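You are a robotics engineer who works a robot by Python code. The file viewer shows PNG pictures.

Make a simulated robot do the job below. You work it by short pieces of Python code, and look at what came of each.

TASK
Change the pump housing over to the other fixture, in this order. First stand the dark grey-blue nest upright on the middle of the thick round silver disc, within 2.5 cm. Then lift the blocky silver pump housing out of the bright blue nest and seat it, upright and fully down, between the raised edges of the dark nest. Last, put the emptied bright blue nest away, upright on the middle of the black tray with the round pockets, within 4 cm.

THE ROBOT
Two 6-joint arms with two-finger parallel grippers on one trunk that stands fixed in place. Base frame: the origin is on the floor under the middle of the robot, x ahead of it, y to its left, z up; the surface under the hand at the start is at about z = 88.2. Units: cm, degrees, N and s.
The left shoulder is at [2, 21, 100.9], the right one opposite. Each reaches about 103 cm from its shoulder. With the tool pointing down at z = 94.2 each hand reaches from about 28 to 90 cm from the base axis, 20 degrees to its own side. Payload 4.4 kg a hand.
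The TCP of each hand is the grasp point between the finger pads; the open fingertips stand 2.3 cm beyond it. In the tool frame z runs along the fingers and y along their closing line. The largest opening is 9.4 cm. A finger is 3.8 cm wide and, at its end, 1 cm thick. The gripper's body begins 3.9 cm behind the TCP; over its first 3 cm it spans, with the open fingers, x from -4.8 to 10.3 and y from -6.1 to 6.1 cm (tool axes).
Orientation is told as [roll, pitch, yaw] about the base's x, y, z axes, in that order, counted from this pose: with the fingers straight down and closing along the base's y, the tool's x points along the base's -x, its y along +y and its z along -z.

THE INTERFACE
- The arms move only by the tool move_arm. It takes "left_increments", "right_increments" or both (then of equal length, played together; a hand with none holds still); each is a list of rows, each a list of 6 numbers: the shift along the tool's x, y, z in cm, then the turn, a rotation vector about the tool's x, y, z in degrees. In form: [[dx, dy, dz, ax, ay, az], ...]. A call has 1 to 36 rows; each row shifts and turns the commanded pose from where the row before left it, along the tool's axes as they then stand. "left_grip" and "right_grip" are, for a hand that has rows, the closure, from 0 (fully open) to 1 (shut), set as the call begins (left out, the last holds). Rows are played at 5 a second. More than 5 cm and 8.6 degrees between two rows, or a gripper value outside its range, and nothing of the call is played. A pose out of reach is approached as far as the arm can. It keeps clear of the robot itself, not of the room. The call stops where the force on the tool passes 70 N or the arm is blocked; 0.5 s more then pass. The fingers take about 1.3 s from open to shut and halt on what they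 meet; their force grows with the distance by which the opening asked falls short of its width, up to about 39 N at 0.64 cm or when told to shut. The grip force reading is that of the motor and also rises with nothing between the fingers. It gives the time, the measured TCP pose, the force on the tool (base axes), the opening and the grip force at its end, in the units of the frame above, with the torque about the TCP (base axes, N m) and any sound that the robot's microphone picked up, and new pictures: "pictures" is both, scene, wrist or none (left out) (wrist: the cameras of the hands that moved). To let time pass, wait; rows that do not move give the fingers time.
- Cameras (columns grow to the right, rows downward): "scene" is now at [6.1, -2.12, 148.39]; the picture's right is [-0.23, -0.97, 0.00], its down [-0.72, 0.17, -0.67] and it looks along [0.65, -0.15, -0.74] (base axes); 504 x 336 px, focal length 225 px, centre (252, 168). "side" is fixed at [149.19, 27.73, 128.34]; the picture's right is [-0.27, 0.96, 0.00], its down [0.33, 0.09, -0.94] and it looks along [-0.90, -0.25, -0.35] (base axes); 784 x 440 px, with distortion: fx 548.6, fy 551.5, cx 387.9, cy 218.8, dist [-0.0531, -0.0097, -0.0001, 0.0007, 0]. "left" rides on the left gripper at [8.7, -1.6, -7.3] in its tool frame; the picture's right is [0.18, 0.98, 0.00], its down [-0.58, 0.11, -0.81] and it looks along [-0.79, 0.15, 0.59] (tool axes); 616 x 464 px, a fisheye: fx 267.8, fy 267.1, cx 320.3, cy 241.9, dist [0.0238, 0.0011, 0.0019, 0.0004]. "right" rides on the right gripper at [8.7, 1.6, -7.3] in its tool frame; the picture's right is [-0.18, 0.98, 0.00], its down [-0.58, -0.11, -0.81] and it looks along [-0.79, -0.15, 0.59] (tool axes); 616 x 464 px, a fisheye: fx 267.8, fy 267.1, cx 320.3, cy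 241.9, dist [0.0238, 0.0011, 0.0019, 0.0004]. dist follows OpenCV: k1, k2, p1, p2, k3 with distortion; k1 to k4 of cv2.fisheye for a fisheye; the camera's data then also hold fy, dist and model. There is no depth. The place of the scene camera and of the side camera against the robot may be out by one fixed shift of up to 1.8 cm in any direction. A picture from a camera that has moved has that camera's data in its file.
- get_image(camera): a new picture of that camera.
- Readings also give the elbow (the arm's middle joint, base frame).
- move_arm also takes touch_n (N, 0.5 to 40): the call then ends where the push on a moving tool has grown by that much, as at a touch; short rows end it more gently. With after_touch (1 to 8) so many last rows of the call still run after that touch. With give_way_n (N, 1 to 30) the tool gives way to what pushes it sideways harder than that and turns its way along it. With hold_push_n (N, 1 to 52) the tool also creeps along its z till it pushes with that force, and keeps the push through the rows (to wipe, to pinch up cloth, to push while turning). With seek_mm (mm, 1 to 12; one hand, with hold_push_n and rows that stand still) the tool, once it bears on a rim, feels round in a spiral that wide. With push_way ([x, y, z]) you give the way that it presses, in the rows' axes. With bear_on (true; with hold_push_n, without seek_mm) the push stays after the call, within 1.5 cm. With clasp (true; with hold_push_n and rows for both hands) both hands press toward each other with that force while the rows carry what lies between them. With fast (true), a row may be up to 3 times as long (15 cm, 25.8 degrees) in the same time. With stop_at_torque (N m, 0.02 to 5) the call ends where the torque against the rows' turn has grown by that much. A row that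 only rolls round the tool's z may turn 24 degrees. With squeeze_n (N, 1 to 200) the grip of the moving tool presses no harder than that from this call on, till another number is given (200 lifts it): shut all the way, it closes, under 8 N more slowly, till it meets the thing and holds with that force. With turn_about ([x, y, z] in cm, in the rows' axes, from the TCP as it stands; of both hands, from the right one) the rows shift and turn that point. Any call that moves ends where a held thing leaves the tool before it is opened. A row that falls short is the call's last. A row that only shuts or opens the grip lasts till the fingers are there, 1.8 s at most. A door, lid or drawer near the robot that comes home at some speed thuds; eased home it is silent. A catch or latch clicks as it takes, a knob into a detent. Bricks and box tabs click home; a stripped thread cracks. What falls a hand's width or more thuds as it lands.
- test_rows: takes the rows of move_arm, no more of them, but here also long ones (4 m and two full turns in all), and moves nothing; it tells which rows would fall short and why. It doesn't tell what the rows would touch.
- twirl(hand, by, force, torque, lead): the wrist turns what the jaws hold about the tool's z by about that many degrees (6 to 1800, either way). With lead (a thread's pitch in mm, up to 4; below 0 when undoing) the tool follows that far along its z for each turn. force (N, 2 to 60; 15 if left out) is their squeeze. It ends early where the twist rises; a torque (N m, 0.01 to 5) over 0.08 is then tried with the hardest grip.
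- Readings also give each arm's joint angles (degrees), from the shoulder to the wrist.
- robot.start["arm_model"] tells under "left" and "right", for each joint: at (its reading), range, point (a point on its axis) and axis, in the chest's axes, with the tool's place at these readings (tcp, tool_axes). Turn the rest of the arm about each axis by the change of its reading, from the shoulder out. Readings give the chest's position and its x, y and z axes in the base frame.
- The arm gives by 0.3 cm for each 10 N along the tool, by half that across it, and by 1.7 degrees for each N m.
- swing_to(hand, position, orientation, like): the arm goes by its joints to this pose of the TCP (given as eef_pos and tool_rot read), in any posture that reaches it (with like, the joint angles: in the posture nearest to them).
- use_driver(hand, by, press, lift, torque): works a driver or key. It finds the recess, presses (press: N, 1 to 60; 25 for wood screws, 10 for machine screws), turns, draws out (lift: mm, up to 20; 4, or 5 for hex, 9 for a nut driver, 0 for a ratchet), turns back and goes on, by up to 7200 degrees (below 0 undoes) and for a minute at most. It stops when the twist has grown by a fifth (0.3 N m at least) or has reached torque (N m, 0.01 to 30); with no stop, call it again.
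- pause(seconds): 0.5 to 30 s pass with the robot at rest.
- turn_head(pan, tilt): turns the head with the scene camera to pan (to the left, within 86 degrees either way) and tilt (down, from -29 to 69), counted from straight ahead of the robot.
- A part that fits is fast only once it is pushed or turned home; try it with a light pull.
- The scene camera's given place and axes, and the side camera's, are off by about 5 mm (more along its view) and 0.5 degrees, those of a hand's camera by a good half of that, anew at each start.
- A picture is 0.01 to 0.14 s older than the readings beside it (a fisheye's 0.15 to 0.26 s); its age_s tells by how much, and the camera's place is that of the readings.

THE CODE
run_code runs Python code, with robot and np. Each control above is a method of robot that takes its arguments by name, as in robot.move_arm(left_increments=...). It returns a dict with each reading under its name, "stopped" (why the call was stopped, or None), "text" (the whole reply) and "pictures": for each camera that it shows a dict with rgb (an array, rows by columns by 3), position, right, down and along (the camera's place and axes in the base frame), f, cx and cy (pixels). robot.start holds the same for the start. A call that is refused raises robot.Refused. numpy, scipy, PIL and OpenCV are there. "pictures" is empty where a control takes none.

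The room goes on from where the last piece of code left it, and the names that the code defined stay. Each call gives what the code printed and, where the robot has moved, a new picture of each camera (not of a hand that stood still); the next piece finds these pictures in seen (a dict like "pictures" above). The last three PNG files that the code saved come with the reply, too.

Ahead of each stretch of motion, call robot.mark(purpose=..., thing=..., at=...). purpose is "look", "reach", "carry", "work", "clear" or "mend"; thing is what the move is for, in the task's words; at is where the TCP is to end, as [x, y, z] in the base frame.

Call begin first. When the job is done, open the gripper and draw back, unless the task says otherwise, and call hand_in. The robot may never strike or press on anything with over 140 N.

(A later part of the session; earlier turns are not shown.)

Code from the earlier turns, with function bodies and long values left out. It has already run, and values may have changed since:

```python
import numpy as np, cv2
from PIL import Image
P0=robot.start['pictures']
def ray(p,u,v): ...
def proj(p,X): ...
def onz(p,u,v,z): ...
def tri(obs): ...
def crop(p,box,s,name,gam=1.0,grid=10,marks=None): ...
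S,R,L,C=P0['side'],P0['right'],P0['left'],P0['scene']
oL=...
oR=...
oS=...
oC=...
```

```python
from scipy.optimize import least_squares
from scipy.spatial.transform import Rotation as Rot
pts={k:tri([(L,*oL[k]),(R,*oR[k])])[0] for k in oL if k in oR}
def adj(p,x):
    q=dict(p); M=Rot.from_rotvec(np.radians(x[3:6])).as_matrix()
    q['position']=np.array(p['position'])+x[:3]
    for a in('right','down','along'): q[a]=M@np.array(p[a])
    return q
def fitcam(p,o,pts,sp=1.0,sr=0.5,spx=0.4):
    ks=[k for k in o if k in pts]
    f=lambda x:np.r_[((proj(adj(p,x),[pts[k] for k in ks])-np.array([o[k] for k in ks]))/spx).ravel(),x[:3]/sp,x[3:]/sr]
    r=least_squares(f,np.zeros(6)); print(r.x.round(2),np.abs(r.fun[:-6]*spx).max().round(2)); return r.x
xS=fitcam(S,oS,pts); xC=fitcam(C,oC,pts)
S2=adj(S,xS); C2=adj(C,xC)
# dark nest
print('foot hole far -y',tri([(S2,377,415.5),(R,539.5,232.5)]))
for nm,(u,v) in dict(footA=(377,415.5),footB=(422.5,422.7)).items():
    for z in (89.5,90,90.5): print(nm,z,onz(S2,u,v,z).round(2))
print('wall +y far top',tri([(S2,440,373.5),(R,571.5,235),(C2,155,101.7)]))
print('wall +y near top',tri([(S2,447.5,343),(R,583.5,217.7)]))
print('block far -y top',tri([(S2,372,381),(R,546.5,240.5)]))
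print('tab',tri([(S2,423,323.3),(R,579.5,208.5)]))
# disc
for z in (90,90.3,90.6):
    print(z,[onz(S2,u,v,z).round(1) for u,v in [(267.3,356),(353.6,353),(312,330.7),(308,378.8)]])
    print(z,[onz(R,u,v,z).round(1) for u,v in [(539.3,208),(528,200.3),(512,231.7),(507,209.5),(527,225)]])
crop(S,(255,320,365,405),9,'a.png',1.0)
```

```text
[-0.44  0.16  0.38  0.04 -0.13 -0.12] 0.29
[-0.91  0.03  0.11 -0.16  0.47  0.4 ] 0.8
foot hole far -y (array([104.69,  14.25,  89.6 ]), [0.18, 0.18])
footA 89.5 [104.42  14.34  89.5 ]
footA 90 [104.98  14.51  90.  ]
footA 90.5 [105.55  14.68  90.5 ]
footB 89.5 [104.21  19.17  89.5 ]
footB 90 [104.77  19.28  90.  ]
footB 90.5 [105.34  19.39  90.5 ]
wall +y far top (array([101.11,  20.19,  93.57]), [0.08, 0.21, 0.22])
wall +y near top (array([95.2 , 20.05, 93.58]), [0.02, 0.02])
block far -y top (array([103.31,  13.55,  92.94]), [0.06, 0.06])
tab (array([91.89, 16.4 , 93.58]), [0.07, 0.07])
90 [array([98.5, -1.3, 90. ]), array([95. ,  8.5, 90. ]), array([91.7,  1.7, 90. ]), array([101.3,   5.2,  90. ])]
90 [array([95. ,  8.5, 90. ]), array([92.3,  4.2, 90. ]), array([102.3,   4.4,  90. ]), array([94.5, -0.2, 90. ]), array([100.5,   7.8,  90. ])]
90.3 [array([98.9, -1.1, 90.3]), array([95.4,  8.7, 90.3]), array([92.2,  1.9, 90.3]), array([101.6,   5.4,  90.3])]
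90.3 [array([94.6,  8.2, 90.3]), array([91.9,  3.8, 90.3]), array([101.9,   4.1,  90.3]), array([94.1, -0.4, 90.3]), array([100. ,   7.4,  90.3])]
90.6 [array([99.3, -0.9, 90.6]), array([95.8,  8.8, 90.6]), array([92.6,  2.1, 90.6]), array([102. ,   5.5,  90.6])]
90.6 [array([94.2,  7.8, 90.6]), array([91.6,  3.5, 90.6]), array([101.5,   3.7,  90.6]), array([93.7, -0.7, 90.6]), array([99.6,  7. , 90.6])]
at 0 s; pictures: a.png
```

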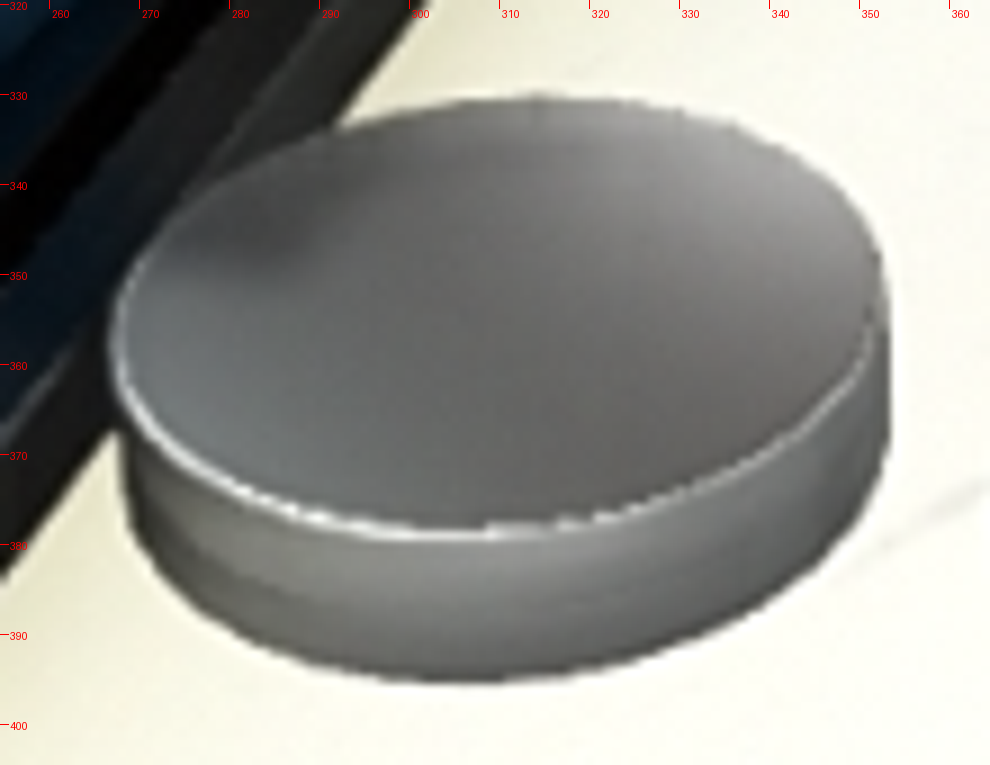

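```python
AM=robot.start['arm_model']; CH=np.array(robot.start['chest position'])
R0=np.diag([-1.,1,-1])
def rpy2R(r): return Rot.from_euler('xyz',r,degrees=True).as_matrix()@R0
def R2rpy(M): return Rot.from_matrix(M@R0.T).as_euler('xyz',degrees=True)
def fk(h,q,full=False):
    m=AM[h]; T=np.eye(4); ptsj=[]
    for i in range(7):
        a=np.array(m['axis'][i]); p=np.array(m['point'][i]); ptsj.append(T[:3,:3]@p+T[:3,3]+CH)
        if np.linalg.norm(a)<.5: continue
        M=Rot.from_rotvec(a/np.linalg.norm(a)*np.radians(q[i]-m['at'][i])).as_matrix()
        Ti=np.eye(4);Ti[:3,:3]=M;Ti[:3,3]=p-M@p; T=T@Ti
    P=T[:3,:3]@np.array(m['tcp'])+T[:3,3]+CH; M=T[:3,:3]@np.array(m['tool_axes']).T
    return (P,M,ptsj) if full else (P,M)
IDX=[0,1,3,4,5,6]
def ik(h,P,M,q0):
    rg=np.array(AM[h]['range'])[IDX]
    def f(x):
        q=np.zeros(7);q[IDX]=x;p,m=fk(h,q)
        return np.r_[p-P,np.degrees(Rot.from_matrix(m@M.T).as_rotvec())*.3]
    r=least_squares(f,np.clip(np.array(q0,float)[IDX],rg[:,0]+.01,rg[:,1]-.01),bounds=(rg[:,0],rg[:,1]))
    q=np.zeros(7);q[IDX]=r.x; return q,np.linalg.norm(r.fun)
def toolR(p,yaw,flip=True):
    p=np.radians(p); z=np.array([np.sin(p),0,-np.cos(p)]); x=np.array([np.cos(p),0,np.sin(p)])*(1 if flip else -1)
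    return Rot.from_euler('z',yaw,degrees=True).as_matrix()@np.stack([x,np.cross(z,x),z],1)
def allik(h,P,M):
    out=[]
    for a,b,c in [(0,40,160),(0,40,-160),(150,-40,0),(-150,-40,0),(0,40,0),(60,40,120),(-60,40,-120),(90,-40,90),(-90,-40,-90)]:
        q,e=ik(h,np.array(P,float),M,[0,60,0,30,a,b,c])
        if e<.05 and not any(np.abs(q-o).max()<2 for o in out): out.append(q)
    return [o.round(0).tolist() for o in out]
for nm,P,yaw in [('dark',(99,16.5,93),0),('disc',(97,3.6,95),0),('disc',(97,3.6,95),-10),('hous',(91,-10,98),0),('hous on disc',(96.5,3.6,103),0),('blue',(91,-10,94.5),0),('tray',(70,-9.6,98),0)]:
    for h in ('left','right'):
        for p in (45,55,65):
            print(nm,yaw,h,p,allik(h,P,toolR(p,yaw)))
```

```text
dark 0 left 45 [[-8.0, 79.0, 0.0, 27.0, -36.0, 34.0, -157.0]]
dark 0 left 55 [[-4.0, 71.0, 0.0, 52.0, -86.0, 14.0, -108.0], [1.0, 75.0, 0.0, 28.0, 152.0, -23.0, 9.0]]
dark 0 left 65 [[0.0, 73.0, 0.0, 34.0, 131.0, -11.0, 30.0], [1.0, 71.0, 0.0, 53.0, -144.0, 12.0, -55.0]]
dark 0 right 45 []
dark 0 right 55 []
dark 0 right 65 []
disc 0 left 45 [[-16.0, 78.0, 0.0, 34.0, -48.0, 35.0, -141.0]]
disc 0 left 55 [[-12.0, 72.0, 0.0, 53.0, -89.0, 22.0, -100.0], [-9.0, 76.0, 0.0, 27.0, 138.0, -28.0, 27.0]]
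disc 0 left 65 [[-10.0, 74.0, 0.0, 33.0, 112.0, -19.0, 53.0], [-9.0, 71.0, 0.0, 57.0, -129.0, 21.0, -64.0]]
disc 0 right 45 []
disc 0 right 55 [[-18.0, 79.0, 0.0, 41.0, -77.0, 27.0, -111.0]]
disc 0 right 65 [[-14.0, 81.0, 0.0, 22.0, 118.0, -25.0, 47.0], [-15.0, 77.0, 0.0, 50.0, -116.0, 24.0, -74.0]]
disc -10 left 45 [[-15.0, 78.0, 0.0, 32.0, -34.0, 33.0, -160.0]]
disc -10 left 55 [[-11.0, 71.0, 0.0, 54.0, -82.0, 13.0, -113.0], [-6.0, 75.0, 0.0, 32.0, 156.0, -22.0, 4.0]]
disc -10 left 65 [[-6.0, 73.0, 0.0, 38.0, 139.0, -8.0, 21.0], [-6.0, 71.0, 0.0, 54.0, -148.0, 10.0, -51.0]]
disc -10 right 45 []
disc -10 right 55 [[-20.0, 85.0, 0.0, 30.0, -73.0, 38.0, -110.0]]
disc -10 right 65 [[-16.0, 87.0, 0.0, 10.0, 116.0, -36.0, 52.0], [-17.0, 80.0, 0.0, 44.0, -105.0, 34.0, -79.0]]
hous 0 left 45 [[-25.0, 74.0, 0.0, 48.0, -61.0, 36.0, -119.0], [-19.0, 78.0, 0.0, 23.0, 140.0, -46.0, 31.0]]
hous 0 left 55 [[-23.0, 71.0, 0.0, 60.0, -93.0, 30.0, -89.0], [-20.0, 74.0, 0.0, 34.0, 123.0, -34.0, 48.0]]
hous 0 left 65 [[-22.0, 72.0, 0.0, 39.0, 99.0, -29.0, 71.0], [-20.0, 70.0, 0.0, 64.0, -121.0, 31.0, -64.0]]
hous 0 right 45 [[-12.0, 59.0, 0.0, 70.0, -75.0, 23.0, -112.0], [-6.0, 61.0, 0.0, 49.0, 140.0, -30.0, 26.0]]
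hous 0 right 55 [[-7.0, 58.0, 0.0, 76.0, -118.0, 20.0, -73.0], [-7.0, 60.0, 0.0, 54.0, 120.0, -20.0, 45.0]]
hous 0 right 65 [[-10.0, 60.0, 0.0, 58.0, 82.0, -18.0, 85.0], [-5.0, 58.0, 0.0, 77.0, -148.0, 24.0, -46.0]]
hous on disc 0 left 45 [[-18.0, 79.0, 0.0, 19.0, -38.0, 47.0, -152.0]]
hous on disc 0 left 55 [[-16.0, 68.0, 0.0, 51.0, -73.0, 25.0, -115.0], [-10.0, 72.0, 0.0, 25.0, 142.0, -34.0, 22.0]]
hous on disc 0 left 65 [[-12.0, 66.0, 0.0, 58.0, -115.0, 21.0, -76.0], [-11.0, 69.0, 0.0, 34.0, 122.0, -22.0, 42.0]]
hous on disc 0 right 45 []
hous on disc 0 right 55 [[-21.0, 76.0, 0.0, 37.0, -64.0, 32.0, -124.0]]
hous on disc 0 right 65 [[-17.0, 71.0, 0.0, 51.0, -104.0, 25.0, -86.0], [-16.0, 76.0, 0.0, 22.0, 125.0, -28.0, 40.0]]
blue 0 left 45 [[-24.0, 75.0, 0.0, 50.0, -66.0, 34.0, -114.0], [-18.0, 79.0, 0.0, 25.0, 138.0, -43.0, 33.0]]
blue 0 left 55 [[-21.0, 72.0, 0.0, 60.0, -99.0, 29.0, -83.0], [-20.0, 76.0, 0.0, 34.0, 120.0, -32.0, 51.0]]
blue 0 left 65 [[-22.0, 75.0, 0.0, 40.0, 94.0, -28.0, 76.0], [-19.0, 72.0, 0.0, 64.0, -125.0, 32.0, -60.0]]
blue 0 right 45 [[-10.0, 61.0, 0.0, 72.0, -84.0, 21.0, -104.0], [-5.0, 63.0, 0.0, 50.0, 138.0, -27.0, 28.0]]
blue 0 right 55 [[-7.0, 62.0, 0.0, 54.0, 115.0, -19.0, 51.0], [-6.0, 60.0, 0.0, 76.0, -126.0, 20.0, -66.0]]
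blue 0 right 65 [[-10.0, 62.0, 0.0, 59.0, 72.0, -18.0, 95.0], [-4.0, 61.0, 0.0, 76.0, -152.0, 26.0, -42.0]]
tray 0 left 45 [[-28.0, 51.0, 0.0, 82.0, 104.0, -34.0, 82.0], [-28.0, 49.0, 0.0, 105.0, -107.0, 35.0, -61.0]]
tray 0 left 55 [[-31.0, 52.0, 0.0, 86.0, 82.0, -37.0, 104.0], [-26.0, 50.0, 0.0, 107.0, -126.0, 42.0, -46.0]]
tray 0 left 65 [[-33.0, 53.0, 0.0, 90.0, 63.0, -44.0, 122.0], [-25.0, 52.0, 0.0, 109.0, -138.0, 51.0, -36.0]]
tray 0 right 45 [[-14.0, 40.0, 0.0, 95.0, 94.0, -24.0, 81.0], [-10.0, 38.0, 0.0, 115.0, -129.0, 28.0, -54.0]]
tray 0 right 55 [[-17.0, 40.0, 0.0, 100.0, 63.0, -29.0, 114.0], [-8.0, 39.0, 0.0, 117.0, -149.0, 36.0, -39.0]]
tray 0 right 65 [[-19.0, 42.0, 0.0, 106.0, 42.0, -40.0, 135.0], [-6.0, 41.0, 0.0, 118.0, -160.0, 46.0, -29.0]]
at 0 s; pictures: none, as the robot has not moved
```

```python
print('estop',tri([(S2,654,203),(L,432,104),(C2,46,157)]))
print('panel corners',tri([(L,219,118),(C2,139,136)]),tri([(L,449,146),(C2,37,148)]))
for u,v in [(493,212),(690,224)]: print(ray(S2,u,v))
def boxpts(P,M,xs,ys,zs): return np.array([np.array(P)+M@np.array([x,y,z]) for x in xs for y in ys for z in zs])
Pr=np.array(robot.start['right_eef_pos']);Mr=rpy2R(robot.start['right_tool_rot'])
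Pl=np.array(robot.start['left_eef_pos']);Ml=rpy2R(robot.start['left_tool_rot'])
mk=np.r_[boxpts(Pr,Mr,[-4.8,10.3],[-6.1,6.1],[-3.9,-6.9]),boxpts(Pr,Mr,[-1.9,1.9],[-4.7,4.7],[2.3])]
crop(S2,(130,10,250,130),8,'a.png',0.55,marks=proj(S2,mk))
crop(C2,(270,20,350,105),11,'b.png',0.55,marks=proj(C2,mk))
mk=np.r_[boxpts(Pl,Ml,[-4.8,10.3],[-6.1,6.1],[-3.9,-6.9]),boxpts(Pl,Ml,[-1.9,1.9],[-4.7,4.7],[2.3])]
crop(C2,(0,10,100,115),9,'c.png',0.55,marks=proj(C2,mk))
```

```text
estop (array([ 62.8 ,  45.73, 102.01]), [0.22, 0.05, 0.17])
panel corners (array([70.66, 21.79, 99.08]), [0.11, 0.11]) (array([ 67.49,  50.01, 101.96]), [0.38, 0.38])
(array([148.7470135 ,  27.89007971, 128.71784204]), array([-0.94083776, -0.06672435, -0.33222307]))
(array([148.7470135 ,  27.89007971, 128.71784204]), array([-0.91572891,  0.25178968, -0.31311741]))
at 0 s; pictures: a.png, b.png, c.png
```

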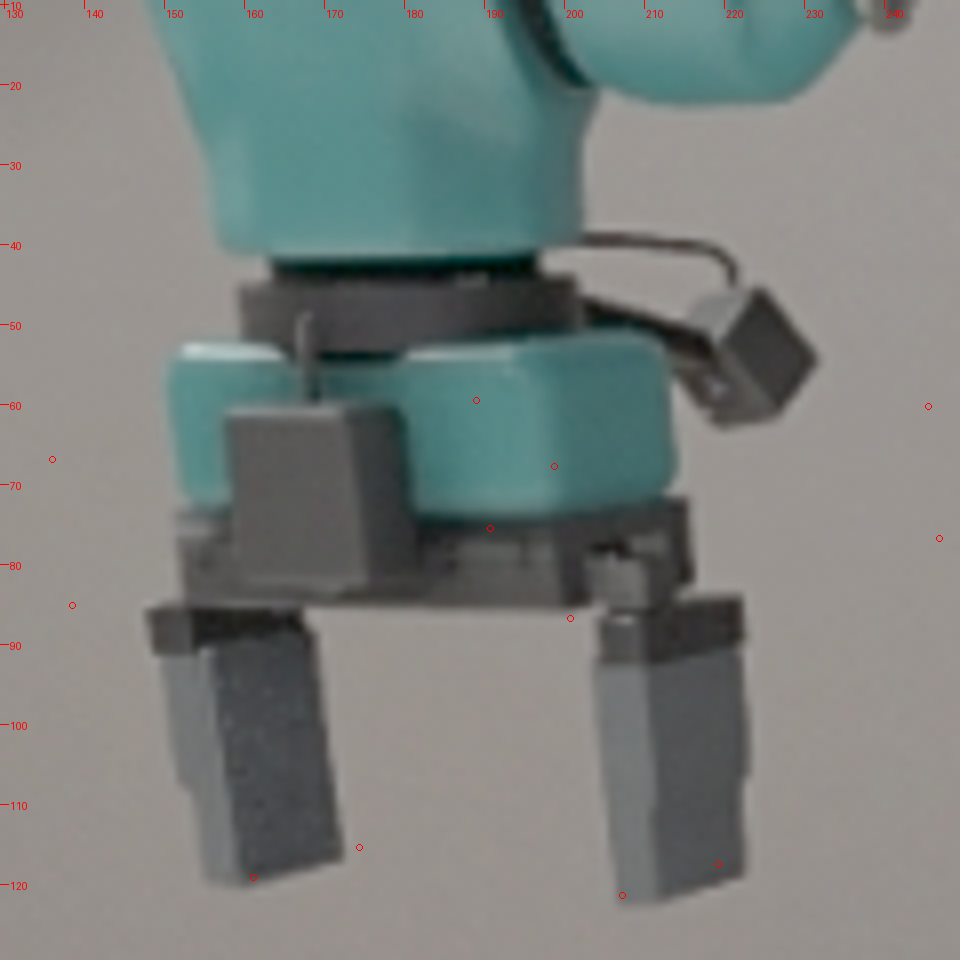

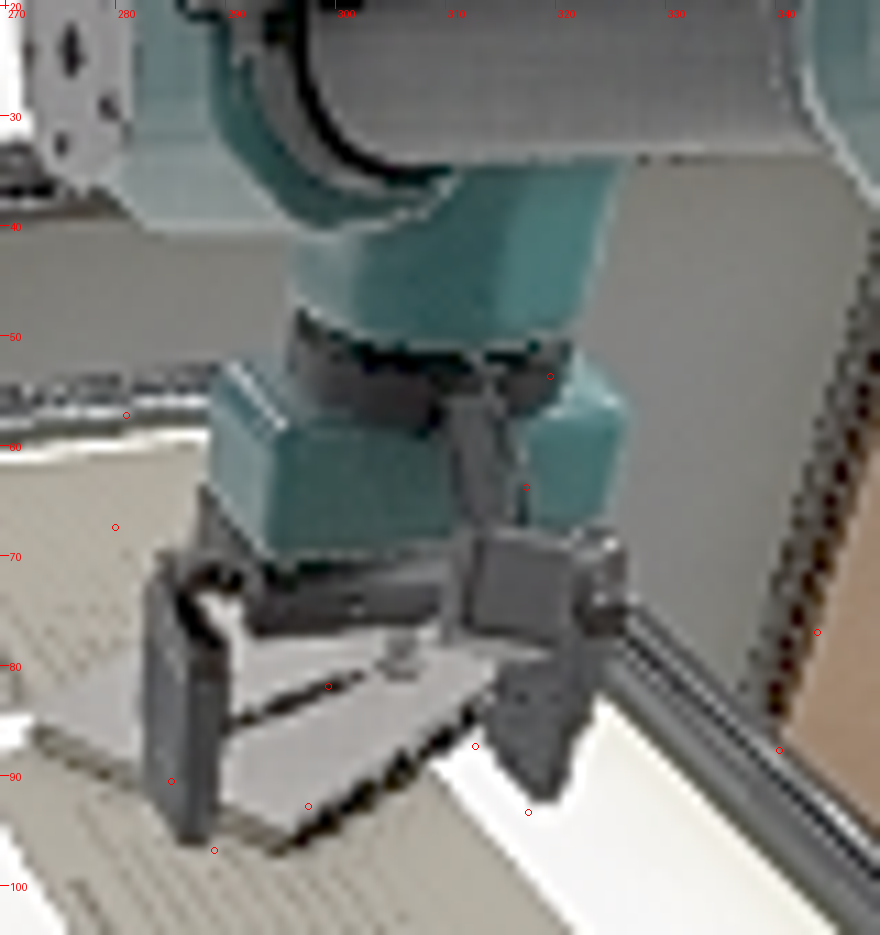

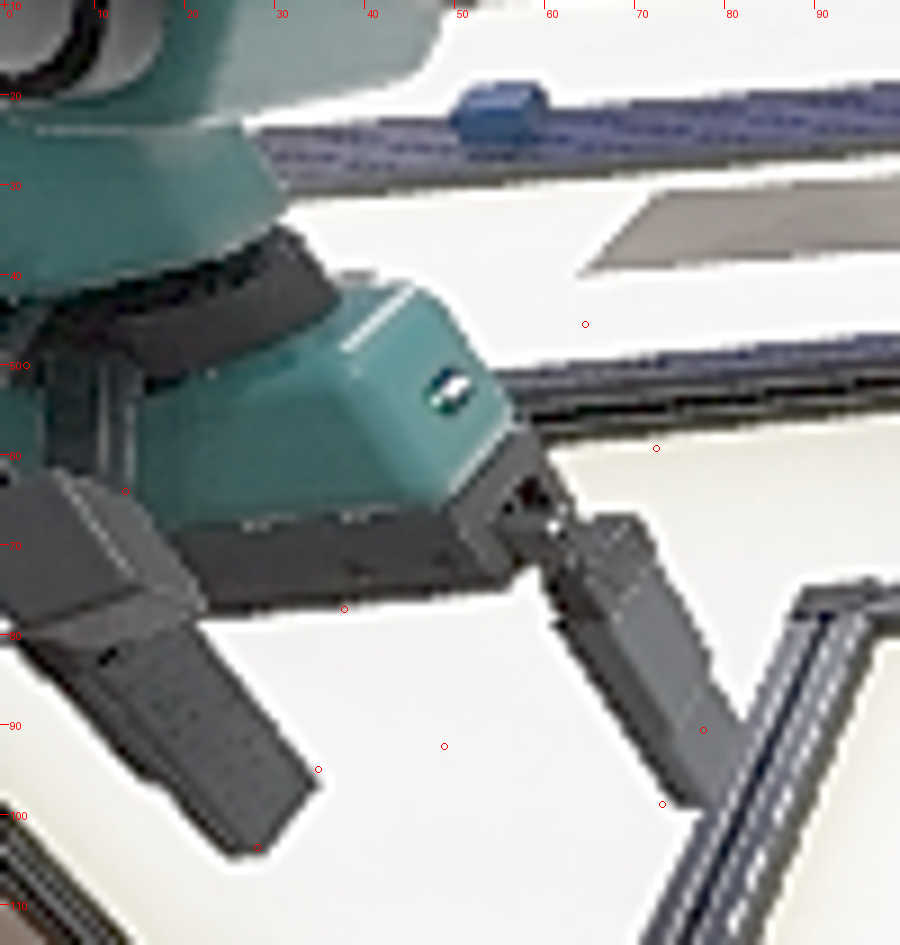

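```python
np.set_printoptions(suppress=True,linewidth=160)
qs=np.array(robot.start['left_joint angles'])
for nm,P,yaw in [('dark',(99.3,16.4,94.5),-2),('dark up',(98,14,99),-2),('disc',(97.5,3.6,96.6),-2),('hous',(90,-10,99.3),-2),('hous on disc',(95.7,3.6,100.5),-2),('hous over disc',(95.7,3.6,103.5),-2),('blue',(91.5,-10,95.7),-2)]:
    for p in (42,45,48,51):
        q,e=ik('left',np.array(P),toolR(p,yaw),[-8,79,0,27,-40,34,-150])
        _,_,pj=fk('left',q,True)
        print(nm,p,round(e,2),q.round(0),[x.round(0).tolist() for x in pj[3:6]])
_,_,pj=fk('left',qs,True); _,_,pr=fk('right',robot.start['right_joint angles'],True)
crop(S2,(130,0,700,260),2,'a.png',0.7,grid=50,marks=proj(S2,np.r_[pj,pr]))
crop(C2,(0,0,504,336),3,'b.png',0.7,grid=50,marks=proj(C2,np.r_[pj[3:],pr[3:]]))
```

```text
dark 42 0.72 [  -8.   81.    0.   17.  -29.   42. -167.] [[48.0, 16.0, 106.0], [61.0, 15.0, 109.0], [87.0, 17.0, 107.0]]
dark 45 0.16 [  -8.   82.    0.   18.  -30.   40. -166.] [[48.0, 16.0, 106.0], [61.0, 15.0, 108.0], [87.0, 17.0, 107.0]]
dark 48 0.0 [  -8.   76.    0.   32.  -38.   29. -157.] [[48.0, 18.0, 110.0], [60.0, 16.0, 111.0], [86.0, 17.0, 106.0]]
dark 51 0.0 [  -7.   73.    0.   41.  -49.   22. -146.] [[48.0, 19.0, 112.0], [60.0, 17.0, 111.0], [86.0, 17.0, 106.0]]
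dark up 42 0.2 [ -11.   79.    0.   17.  -29.   46. -166.] [[48.0, 14.0, 108.0], [60.0, 13.0, 112.0], [86.0, 14.0, 112.0]]
dark up 45 0.0 [ -11.   74.    0.   31.  -35.   36. -158.] [[47.0, 16.0, 112.0], [59.0, 14.0, 114.0], [85.0, 14.0, 112.0]]
dark up 48 0.0 [ -10.   71.    0.   40.  -43.   29. -150.] [[47.0, 17.0, 115.0], [59.0, 15.0, 115.0], [85.0, 14.0, 111.0]]
dark up 51 0.0 [  -9.   69.    0.   46.  -53.   23. -140.] [[46.0, 19.0, 116.0], [59.0, 16.0, 115.0], [84.0, 14.0, 110.0]]
disc 42 0.6 [ -17.   83.    0.   19.  -36.   44. -155.] [[47.0, 9.0, 107.0], [59.0, 6.0, 110.0], [85.0, 4.0, 109.0]]
disc 45 0.03 [ -16.   83.    0.   19.  -38.   42. -154.] [[47.0, 9.0, 107.0], [59.0, 6.0, 109.0], [85.0, 4.0, 109.0]]
disc 48 0.0 [ -16.   77.    0.   36.  -50.   31. -140.] [[47.0, 11.0, 111.0], [59.0, 8.0, 112.0], [84.0, 4.0, 108.0]]
disc 51 0.0 [ -15.   74.    0.   43.  -62.   26. -128.] [[47.0, 13.0, 113.0], [59.0, 9.0, 112.0], [84.0, 4.0, 108.0]]
hous 42 0.0 [ -26.   72.    0.   48.  -54.   38. -126.] [[43.0, 6.0, 117.0], [54.0, -0.0, 117.0], [78.0, -10.0, 112.0]]
hous 45 0.0 [ -25.   71.    0.   53.  -62.   35. -118.] [[43.0, 6.0, 118.0], [54.0, 0.0, 117.0], [77.0, -10.0, 112.0]]
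hous 48 0.0 [ -25.   70.    0.   57.  -72.   32. -109.] [[43.0, 7.0, 119.0], [54.0, 1.0, 117.0], [77.0, -10.0, 111.0]]
hous 51 0.0 [ -24.   69.    0.   60.  -82.   30. -100.] [[43.0, 8.0, 120.0], [54.0, 2.0, 117.0], [76.0, -10.0, 110.0]]
hous on disc 42 0.0 [ -18.   75.    0.   31.  -39.   42. -150.] [[46.0, 11.0, 113.0], [58.0, 7.0, 115.0], [84.0, 4.0, 114.0]]
hous on disc 45 0.0 [ -17.   72.    0.   40.  -46.   35. -143.] [[46.0, 12.0, 116.0], [58.0, 8.0, 116.0], [83.0, 4.0, 113.0]]
hous on disc 48 0.0 [ -17.   70.    0.   46.  -55.   30. -134.] [[45.0, 13.0, 117.0], [57.0, 9.0, 117.0], [83.0, 4.0, 112.0]]
hous on disc 51 0.0 [ -16.   68.    0.   52.  -66.   25. -123.] [[45.0, 14.0, 118.0], [57.0, 10.0, 117.0], [82.0, 4.0, 112.0]]
hous over disc 42 0.05 [ -19.   79.    0.   18.  -34.   50. -157.] [[46.0, 9.0, 111.0], [58.0, 6.0, 115.0], [84.0, 4.0, 117.0]]
hous over disc 45 0.0 [ -18.   72.    0.   35.  -42.   40. -147.] [[45.0, 11.0, 116.0], [57.0, 8.0, 117.0], [83.0, 4.0, 116.0]]
hous over disc 48 0.0 [ -18.   69.    0.   42.  -50.   33. -139.] [[45.0, 12.0, 117.0], [57.0, 9.0, 118.0], [83.0, 4.0, 115.0]]
hous over disc 51 0.0 [ -17.   67.    0.   48.  -59.   28. -130.] [[45.0, 14.0, 119.0], [57.0, 10.0, 118.0], [82.0, 4.0, 115.0]]
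blue 42 0.0 [ -25.   77.    0.   41.  -53.   38. -129.] [[44.0, 5.0, 113.0], [55.0, -1.0, 113.0], [80.0, -10.0, 109.0]]
blue 45 0.0 [ -24.   75.    0.   47.  -61.   34. -120.] [[44.0, 6.0, 115.0], [55.0, -0.0, 114.0], [79.0, -10.0, 108.0]]
blue 48 0.0 [ -24.   74.    0.   52.  -71.   31. -110.] [[44.0, 7.0, 116.0], [55.0, 1.0, 114.0], [78.0, -10.0, 108.0]]
blue 51 0.0 [ -23.   73.    0.   56.  -82.   29. -100.] [[44.0, 8.0, 116.0], [55.0, 2.0, 114.0], [78.0, -10.0, 107.0]]
at 0 s; pictures: a.png, b.png
```

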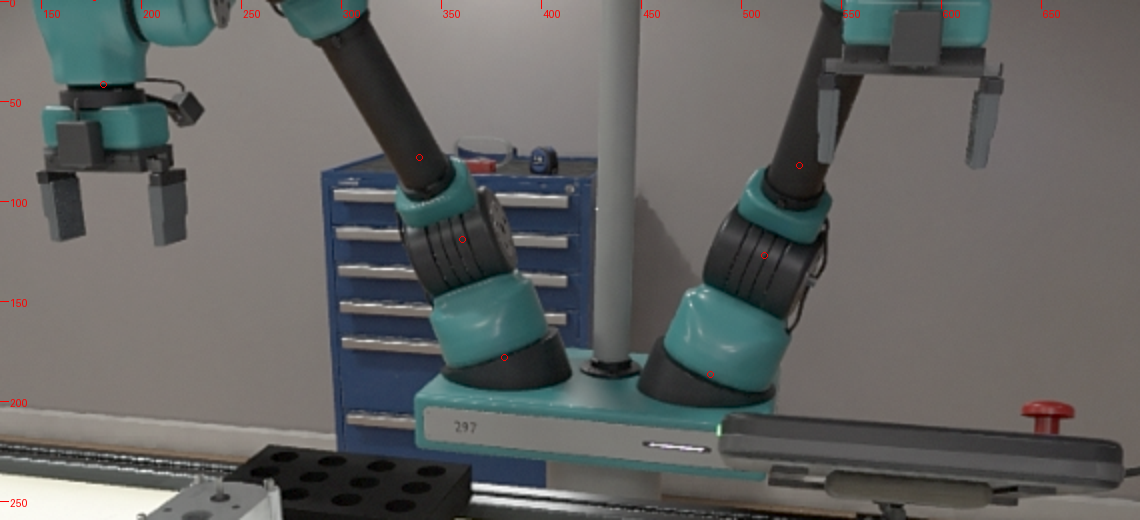

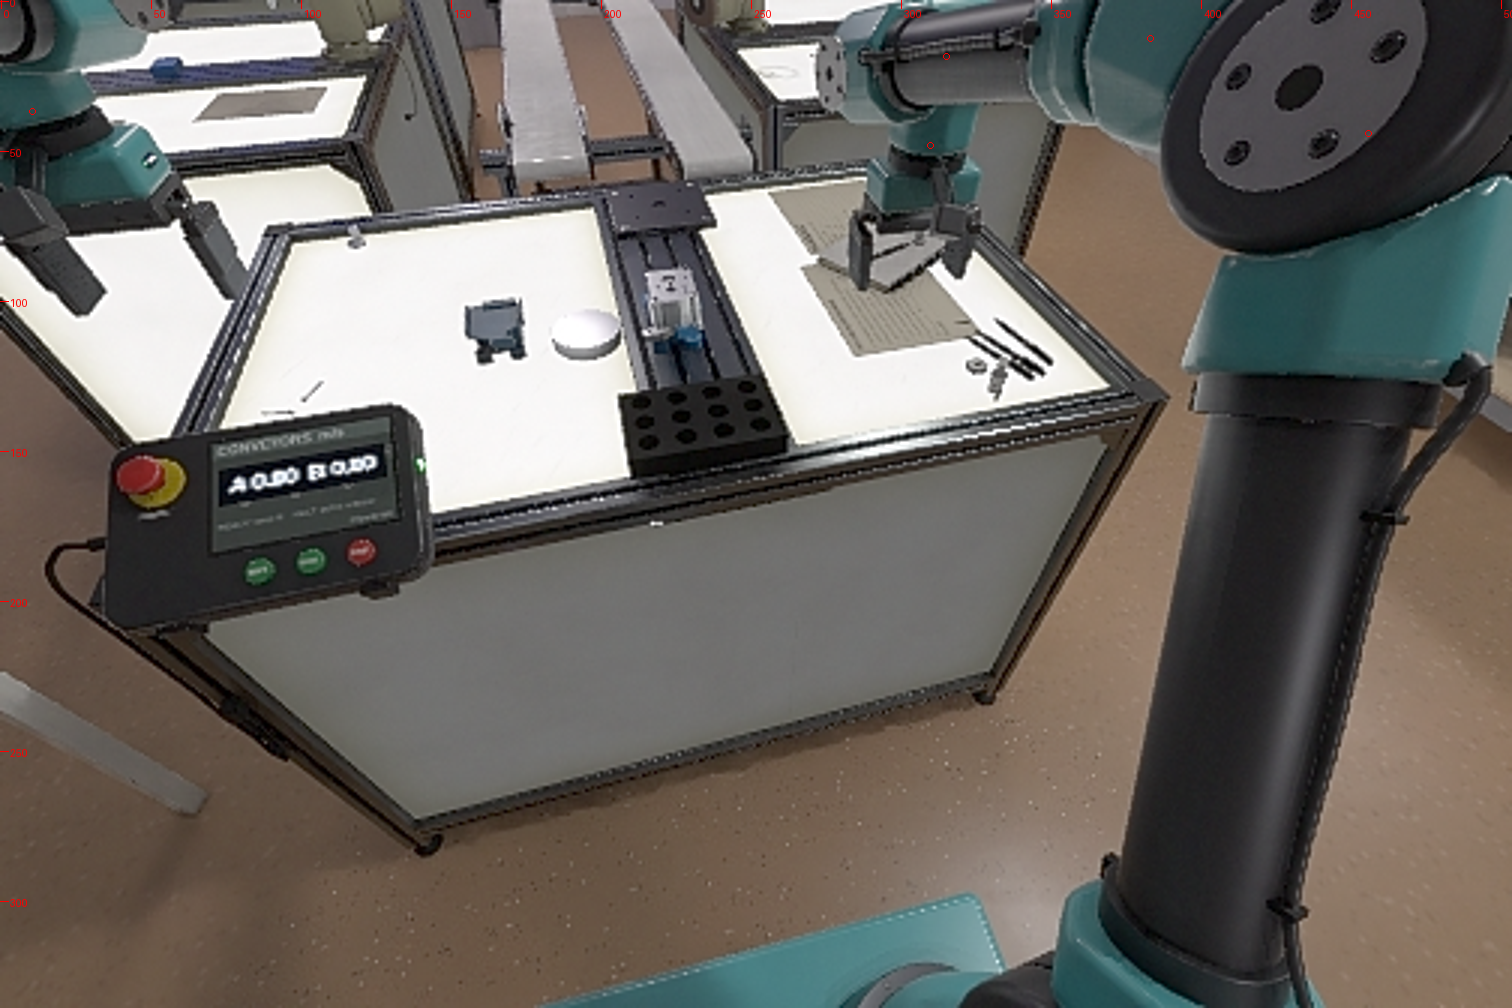

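```python
last=robot.start
def pose(r=None,h='left'):
    r=r or last
    return np.array(r[h+'_eef_pos'],float),rpy2R(r[h+'_tool_rot'])
def rows_from(P,M,path):
    rows=[]
    for Pn,Mn in path:
        rows.append(np.r_[M.T@(np.array(Pn)-P),np.degrees(Rot.from_matrix(M.T@Mn).as_rotvec())].round(4).tolist()); P,M=np.array(Pn),Mn
    return rows
def ease(n,a=0.25):
    t=(np.arange(n)+.5)/n; v=np.minimum(1,np.minimum(t,1-t)/a); return np.cumsum(v)/v.sum()
def chk(path,q):
    for i,(P,M) in enumerate(path):
        q,e=ik('left',np.array(P),M,q)
        if i%3==0 or i==len(path)-1 or e>.05: print(i,np.round(P,1),q.round(0),round(e,2))
P,M=pose()
Pg=np.array([99.3,16.4,94.6]); Mg=toolR(48,-1.5)
Ppre=Pg-8*Mg[:,2]
path=[]
for s in ease(29,.2):
    Mi=toolR(48*s,-1.5*s,flip=False)@Rot.from_euler('z',180*s,degrees=True).as_matrix()
    path.append((P+(Ppre-P)*s+np.array([0,0,3*np.sin(np.pi*s)]),Mi))
rows=rows_from(P,M,path)
print(np.linalg.norm(np.array(rows)[:,:3],axis=1).max(),np.linalg.norm(np.array(rows)[:,3:],axis=1).max())
chk(path,qs)
print(robot.test_rows(left_increments=rows)['text'])
```

```text
1.9975666421924452 8.088954459631974
0 [ 62.6  32.9 122. ] [ -8.  24.   0.  77. -20.  82.  11.] 0.0
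3 [ 64.3  32.  121.3] [ -9.  25.   0.  77. -21.  79.   1.] 0.0
6 [ 67.9  30.1 119.7] [ -9.  28.   0.  76. -22.  72. -18.] 0.0
9 [ 71.9  28.  117.7] [-10.  31.   0.  75. -24.  64. -39.] 0.0
12 [ 75.9  25.8 115.4] [-10.  35.   0.  74. -27.  56. -60.] 0.0
15 [ 79.9  23.7 112.5] [-10.  39.   0.  73. -31.  47. -80.] 0.0
18 [ 83.9  21.6 109.2] [-10.  44.   0.  72. -37.  38. -98.] 0.0
21 [ 87.9  19.5 105.4] [  -9.   49.    0.   70.  -46.   29. -112.] 0.0
24 [ 91.5  17.5 101.8] [  -8.   55.    0.   68.  -59.   22. -122.] 0.0
27 [ 93.2  16.6 100.1] [  -7.   58.    0.   66.  -67.   19. -124.] 0.0
28 [ 93.4  16.6 100. ] [  -7.   58.    0.   66.  -68.   19. -125.] 0.0
every row is in reach
at 0 s; pictures: scene, side
```

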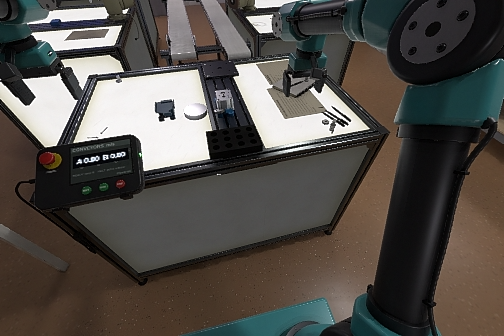

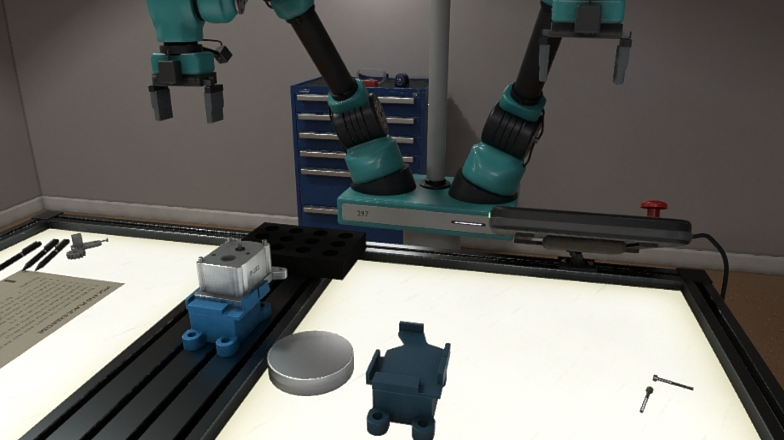

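```python
def grab(cam,n=4):
    ps=[robot.get_image(camera=cam) for _ in range(n)]
    ps=[p['pictures'][cam] if 'pictures' in p else p for p in ps]
    q=dict(ps[-1]); q['rgb']=np.mean([p['rgb'] for p in ps],0).round().astype(np.uint8); return q
Sref=adj(grab('side'),xS)
robot.mark(purpose='reach',thing='dark grey-blue nest',at=Ppre.round(1).tolist())
last=robot.move_arm(left_increments=rows,left_grip=0)
print(last['text'])
L1=grab('left'); r1=last
print(pose()[0]-Ppre, np.degrees(Rot.from_matrix(pose()[1]@Mg.T).as_rotvec()))
```

```text
clock: 6.1
left_eef_pos: [93.33, 16.64, 99.89]
left_tool_rot: [0.0, 47.6, 178.5]
left_wrist_force: [0.5, -0.1, 0.6]
left_wrist_torque: [0.03, -0.01, -0.01]
left_gripper_width: 9.41
left_grip_force: 0.1
left_joint angles: [-7.5, 58.2, 0.0, 66.2, -67.3, 19.4, -124.8]
left_elbow: [43.77, 23.45, 122.73]
right_eef_pos: [65.31, -31.74, 113.92]
right_tool_rot: [0.0, 0.0, 0.1]
right_wrist_force: [0.0, 0.5, -0.2]
right_wrist_torque: [-0.02, -0.03, 0.02]
right_gripper_width: 9.39
right_grip_force: 0.0
right_joint angles: [-6.4, 28.5, 0.0, 81.6, -20.8, 73.3, 13.0]
right_elbow: [27.44, -31.56, 138.67]
left joints allow a turn about the tool's z of: [50.0, -290.0]
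chest position: [-0.06, -0.1, 100.83]
chest axes: [[1.0, 0.0, 0.0], [0.0, 1.0, 0.0], [0.0, 0.0, 1.0]]
head pan, tilt: [-13.1, 47.8]
[-0.02687865  0.08437389 -0.06304485] [ 0.01047078  0.39986293 -0.        ]
at 6 s; pictures: scene, left, side
```

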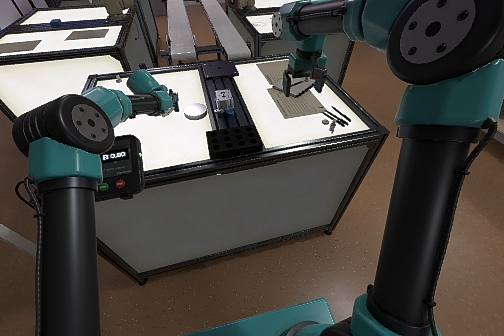

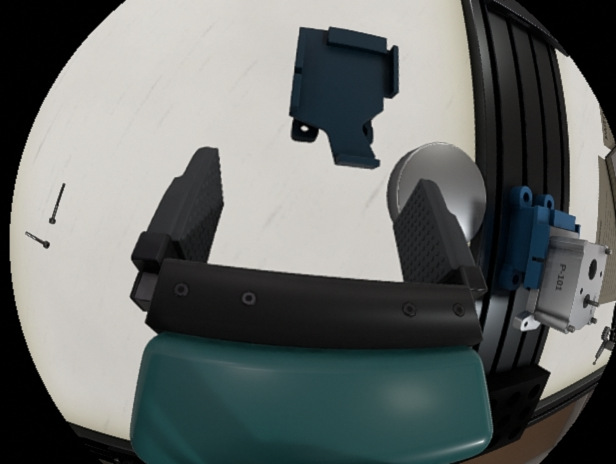

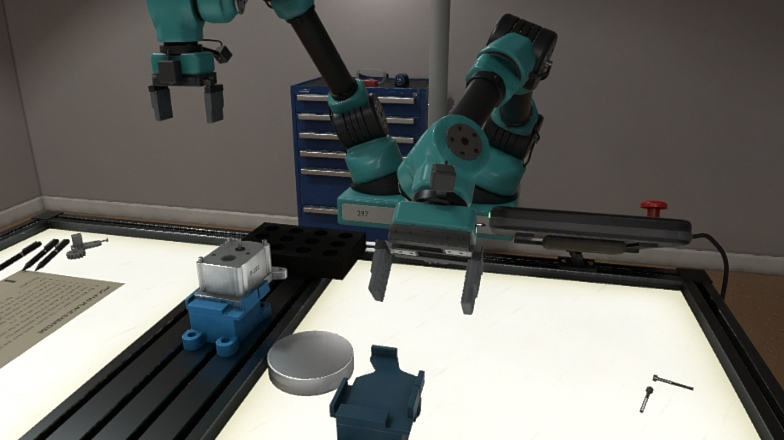

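```python
S1=adj(grab('side'),xS); L1b=grab('left')
print('diff left',np.abs(L1b['rgb'].astype(int)-L1['rgb'].astype(int)).max(axis=2)[20:180,280:410].max())
print({k:v for k,v in L1b.items() if k!='rgb'})
crop(L1b,(275,15,415,180),7,'a.png',0.45)
crop(S1,(320,335,440,440),9,'b.png',0.55)
def ortho(p,z,xr,yr,name,s=60,gam=.5,marks=None):
    from PIL import ImageDraw
    xs=xr[1]-(np.arange(int((xr[1]-xr[0])*s))+.5)/s; ys=yr[1]-(np.arange(int((yr[1]-yr[0])*s))+.5)/s
    X,Y=np.meshgrid(xs,ys,indexing='ij'); uv=proj(p,np.stack([X.ravel(),Y.ravel(),np.full(X.size,z)],1)).astype(np.float32)
    a=cv2.remap(p['rgb'],uv[:,0].reshape(X.shape),uv[:,1].reshape(X.shape),cv2.INTER_CUBIC)
    im=Image.fromarray(((a/255.)**gam*255).astype(np.uint8)); d=ImageDraw.Draw(im)
    for x in range(int(np.ceil(xr[0])),int(xr[1])+1):
        d.text((2,(xr[1]-x)*s-5),str(x),fill=(255,0,0))
        for y in range(int(np.ceil(yr[0])),int(yr[1])+1):
            u,v=(yr[1]-y)*s,(xr[1]-x)*s; d.line([u-2,v,u+2,v],fill=(255,0,0)); d.line([u,v-2,u,v+2],fill=(255,0,0))
    for y in range(int(np.ceil(yr[0])),int(yr[1])+1): d.text(((yr[1]-y)*s-5,2),str(y),fill=(255,0,0))
    if marks is not None:
        for m in marks:
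            u,v=(yr[1]-m[1])*s,(xr[1]-m[0])*s; d.ellipse([u-3,v-3,u+3,v+3],outline=(0,255,0))
    im.save(name)
ortho(L1b,93.55,(94.5,111.5),(8.5,21.5),'c.png')
```

```text
diff left 8
{'position': array([ 93.77,  18.34, 111.32]), 'right': array([ 0.097 , -0.9857,  0.1378]), 'down': array([-0.9903, -0.0817,  0.1127]), 'along': array([-0.0999, -0.1474, -0.984 ]), 'f': 267.8, 'cx': 320.3, 'cy': 241.9, 'fy': 267.1, 'dist': array([0.0238, 0.0011, 0.0019, 0.0004]), 'model': 'fisheye', 'age_s': 0.235}
at 6 s; pictures: a.png, b.png, c.png
```

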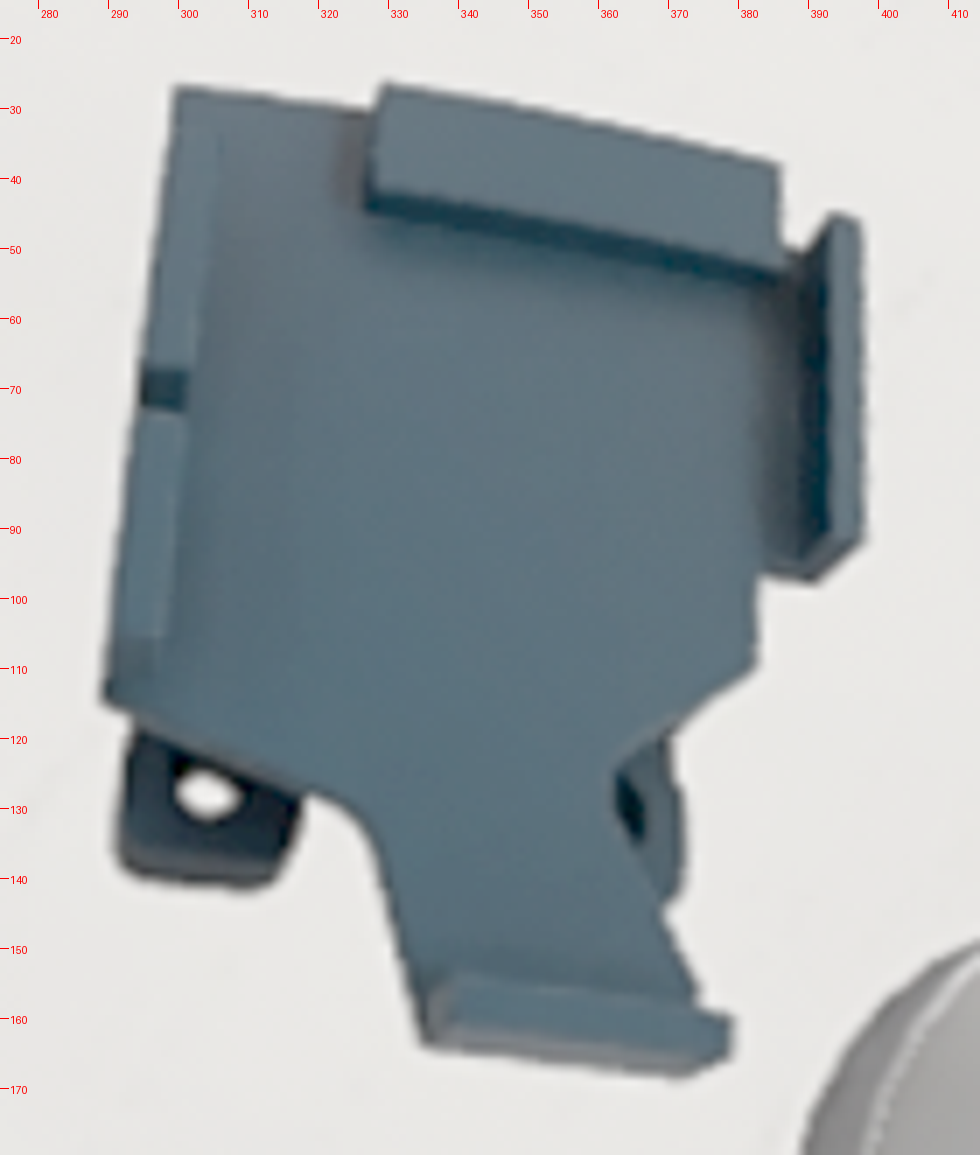

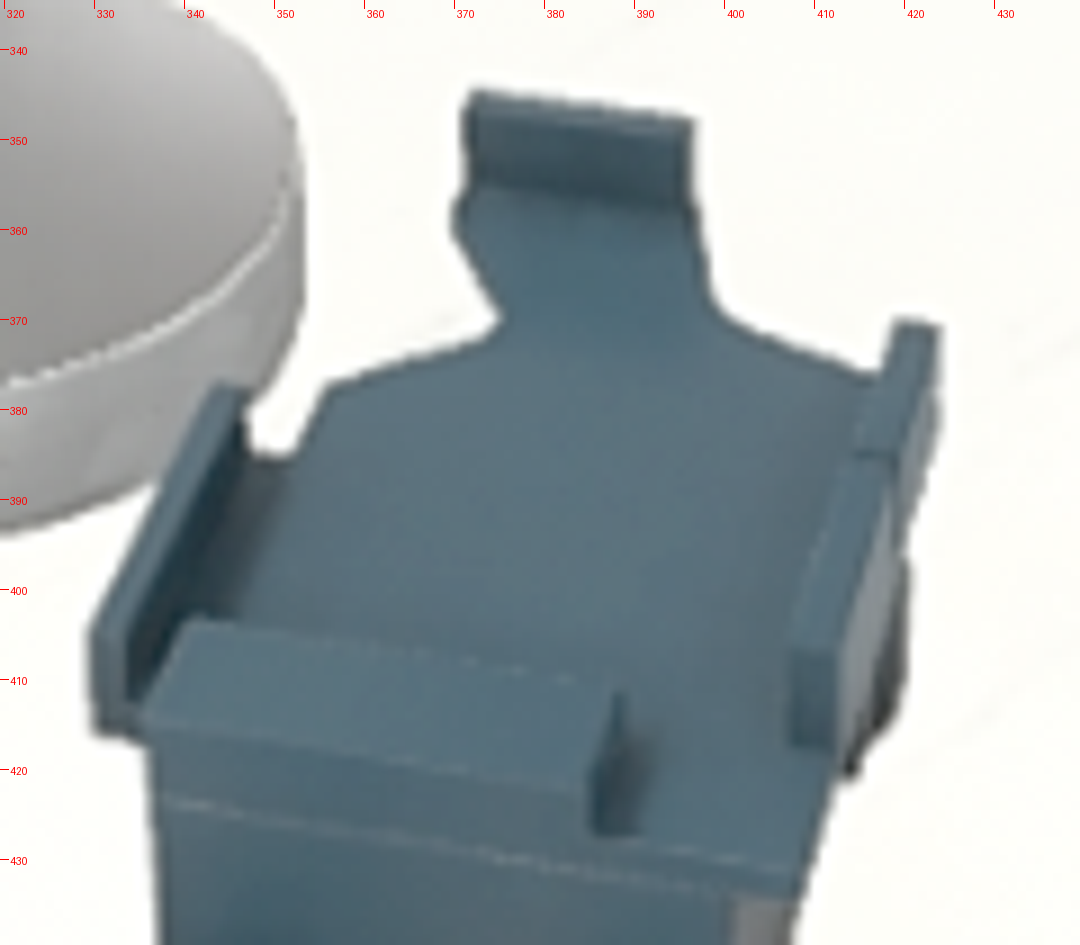

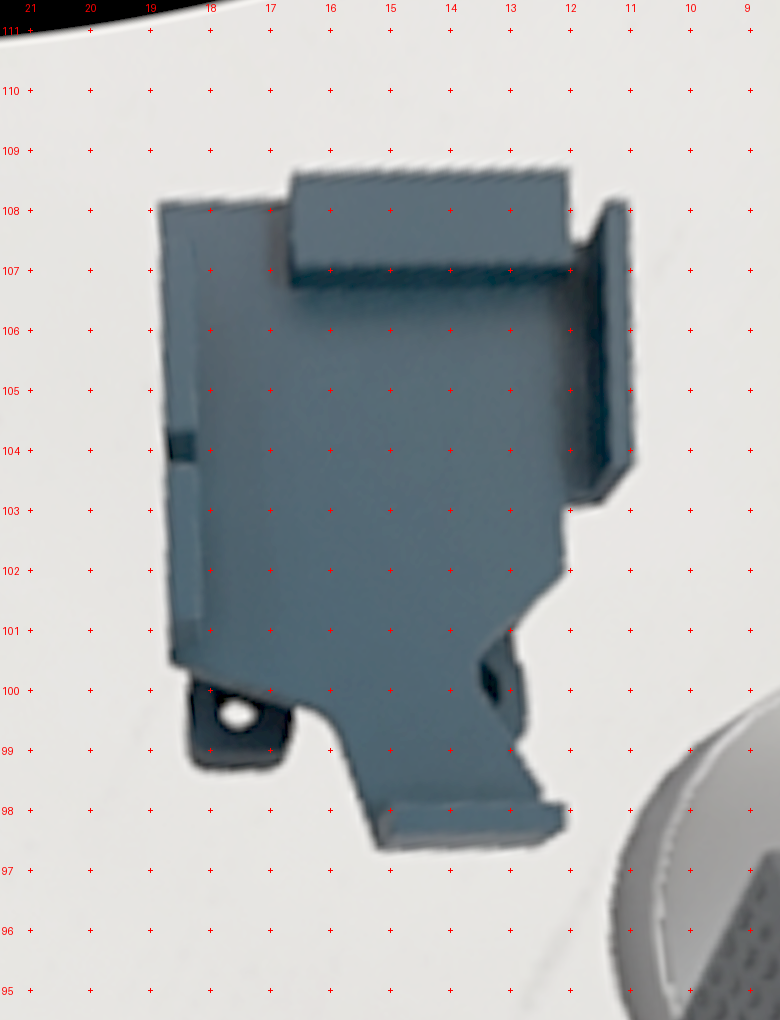

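```python
for nm,a,b in [('lip -y near',(379,165.5),(372,344.5)),('lip +y near',(338,160.5),(396.5,347.7)),('-y wall near outer',(398,91.5),(343.5,377.2)),('-y wall far outer',(397,46),(329.5,405)),
   ('+y wall near outer',(291,104.5),(424,370.7)),('+y wall near inner',(297.5,105.5),(419,370)),('+y wall far inner',(305.5,34),(407.5,406.5)),('block far -y',(386,38),(335,414)),('block far +y',(329,26.3),(385.3,422.3)),('block near -y',(386.3,52.5),(340.3,403.3)),('plat corner -y',(382.7,109.3),(356,377.5)),('plat far +y',(299.5,26.7),(408.7,431.7)),('neck',(362.3,123.3),(375,370.3))]:
    print(nm,tri([(L1b,*a),(S1,*b)]))
q1=np.array(last['left_joint angles'])
for p in (48,52,56,60,65):
    for Z in (93,94):
        lo,hi=95,108
        for _ in range(9):
            X=(lo+hi)/2; q,e=ik('left',np.array([X,14.87,Z]),toolR(p,1.2),[-8,79,0,27,-40,34,-150])
            if e<.02: lo=X;qq=q
            else: hi=X
        a=np.radians(p)
        print(p,Z,round(lo,2),qq.round(0),'tip upper',round(lo+2.3*np.sin(a)+1.9*np.cos(a),2),round(Z-2.3*np.cos(a)+1.9*np.sin(a),2),'tab zt',round((97.65-lo)*np.sin(a)-(93.6-Z)*np.cos(a),2))
```

```text
lip -y near (array([97.72, 11.9 , 93.47]), [0.13, 0.13])
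lip +y near (array([97.64, 14.83, 93.52]), [0.18, 0.18])
-y wall near outer (array([104.  ,  10.68,  93.24]), [0.1, 0.1])
-y wall far outer (array([108.46,  10.83,  93.2 ]), [0.09, 0.09])
+y wall near outer (array([101.17,  18.59,  93.68]), [0.02, 0.02])
+y wall near inner (array([101.17,  18.1 ,  93.66]), [0.07, 0.07])
+y wall far inner (array([107.28,  18.3 ,  93.8 ]), [0.03, 0.03])
block far -y (array([109.23,  11.69,  92.93]), [0.1, 0.1])
block far +y (array([109.07,  16.58,  93.  ]), [0.01, 0.01])
block near -y (array([107.65,  11.65,  92.96]), [0.1, 0.1])
plat corner -y (array([102.57,  11.55,  92.37]), [0.1, 0.1])
plat far +y (array([109.05,  18.86,  92.42]), [0.03, 0.03])
neck (array([100.99,  13.18,  92.52]), [0.07, 0.07])
48 93 99.88 [  -9.   83.    0.   19.  -38.   35. -156.] tip upper 102.86 92.87 tab zt -2.05
48 94 99.82 [  -9.   83.    0.   19.  -37.   36. -157.] tip upper 102.8 93.87 tab zt -1.35
52 93 100.76 [  -8.   84.    0.   21.  -42.   30. -152.] tip upper 103.75 93.08 tab zt -2.82
52 94 100.74 [  -8.   83.    0.   20.  -41.   31. -153.] tip upper 103.72 94.08 tab zt -2.19
56 93 101.63 [  -8.   84.    0.   21.  -48.   25. -147.] tip upper 104.6 93.29 tab zt -3.63
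56 94 101.58 [  -8.   84.    0.   21.  -47.   26. -148.] tip upper 104.55 94.29 tab zt -3.03
60 93 102.41 [  -7.   84.    0.   23.  -57.   20. -138.] tip upper 105.36 93.5 tab zt -4.43
60 94 102.36 [  -7.   84.    0.   23.  -55.   21. -140.] tip upper 105.31 94.5 tab zt -3.88
65 93 103.3 [  -5.   86.    0.   24.  -73.   15. -123.] tip upper 106.19 93.75 tab zt -5.38
65 94 103.28 [  -6.   85.    0.   24.  -71.   15. -125.] tip upper 106.16 94.75 tab zt -4.93
at 6 s; pictures: none, as the robot has not moved
```

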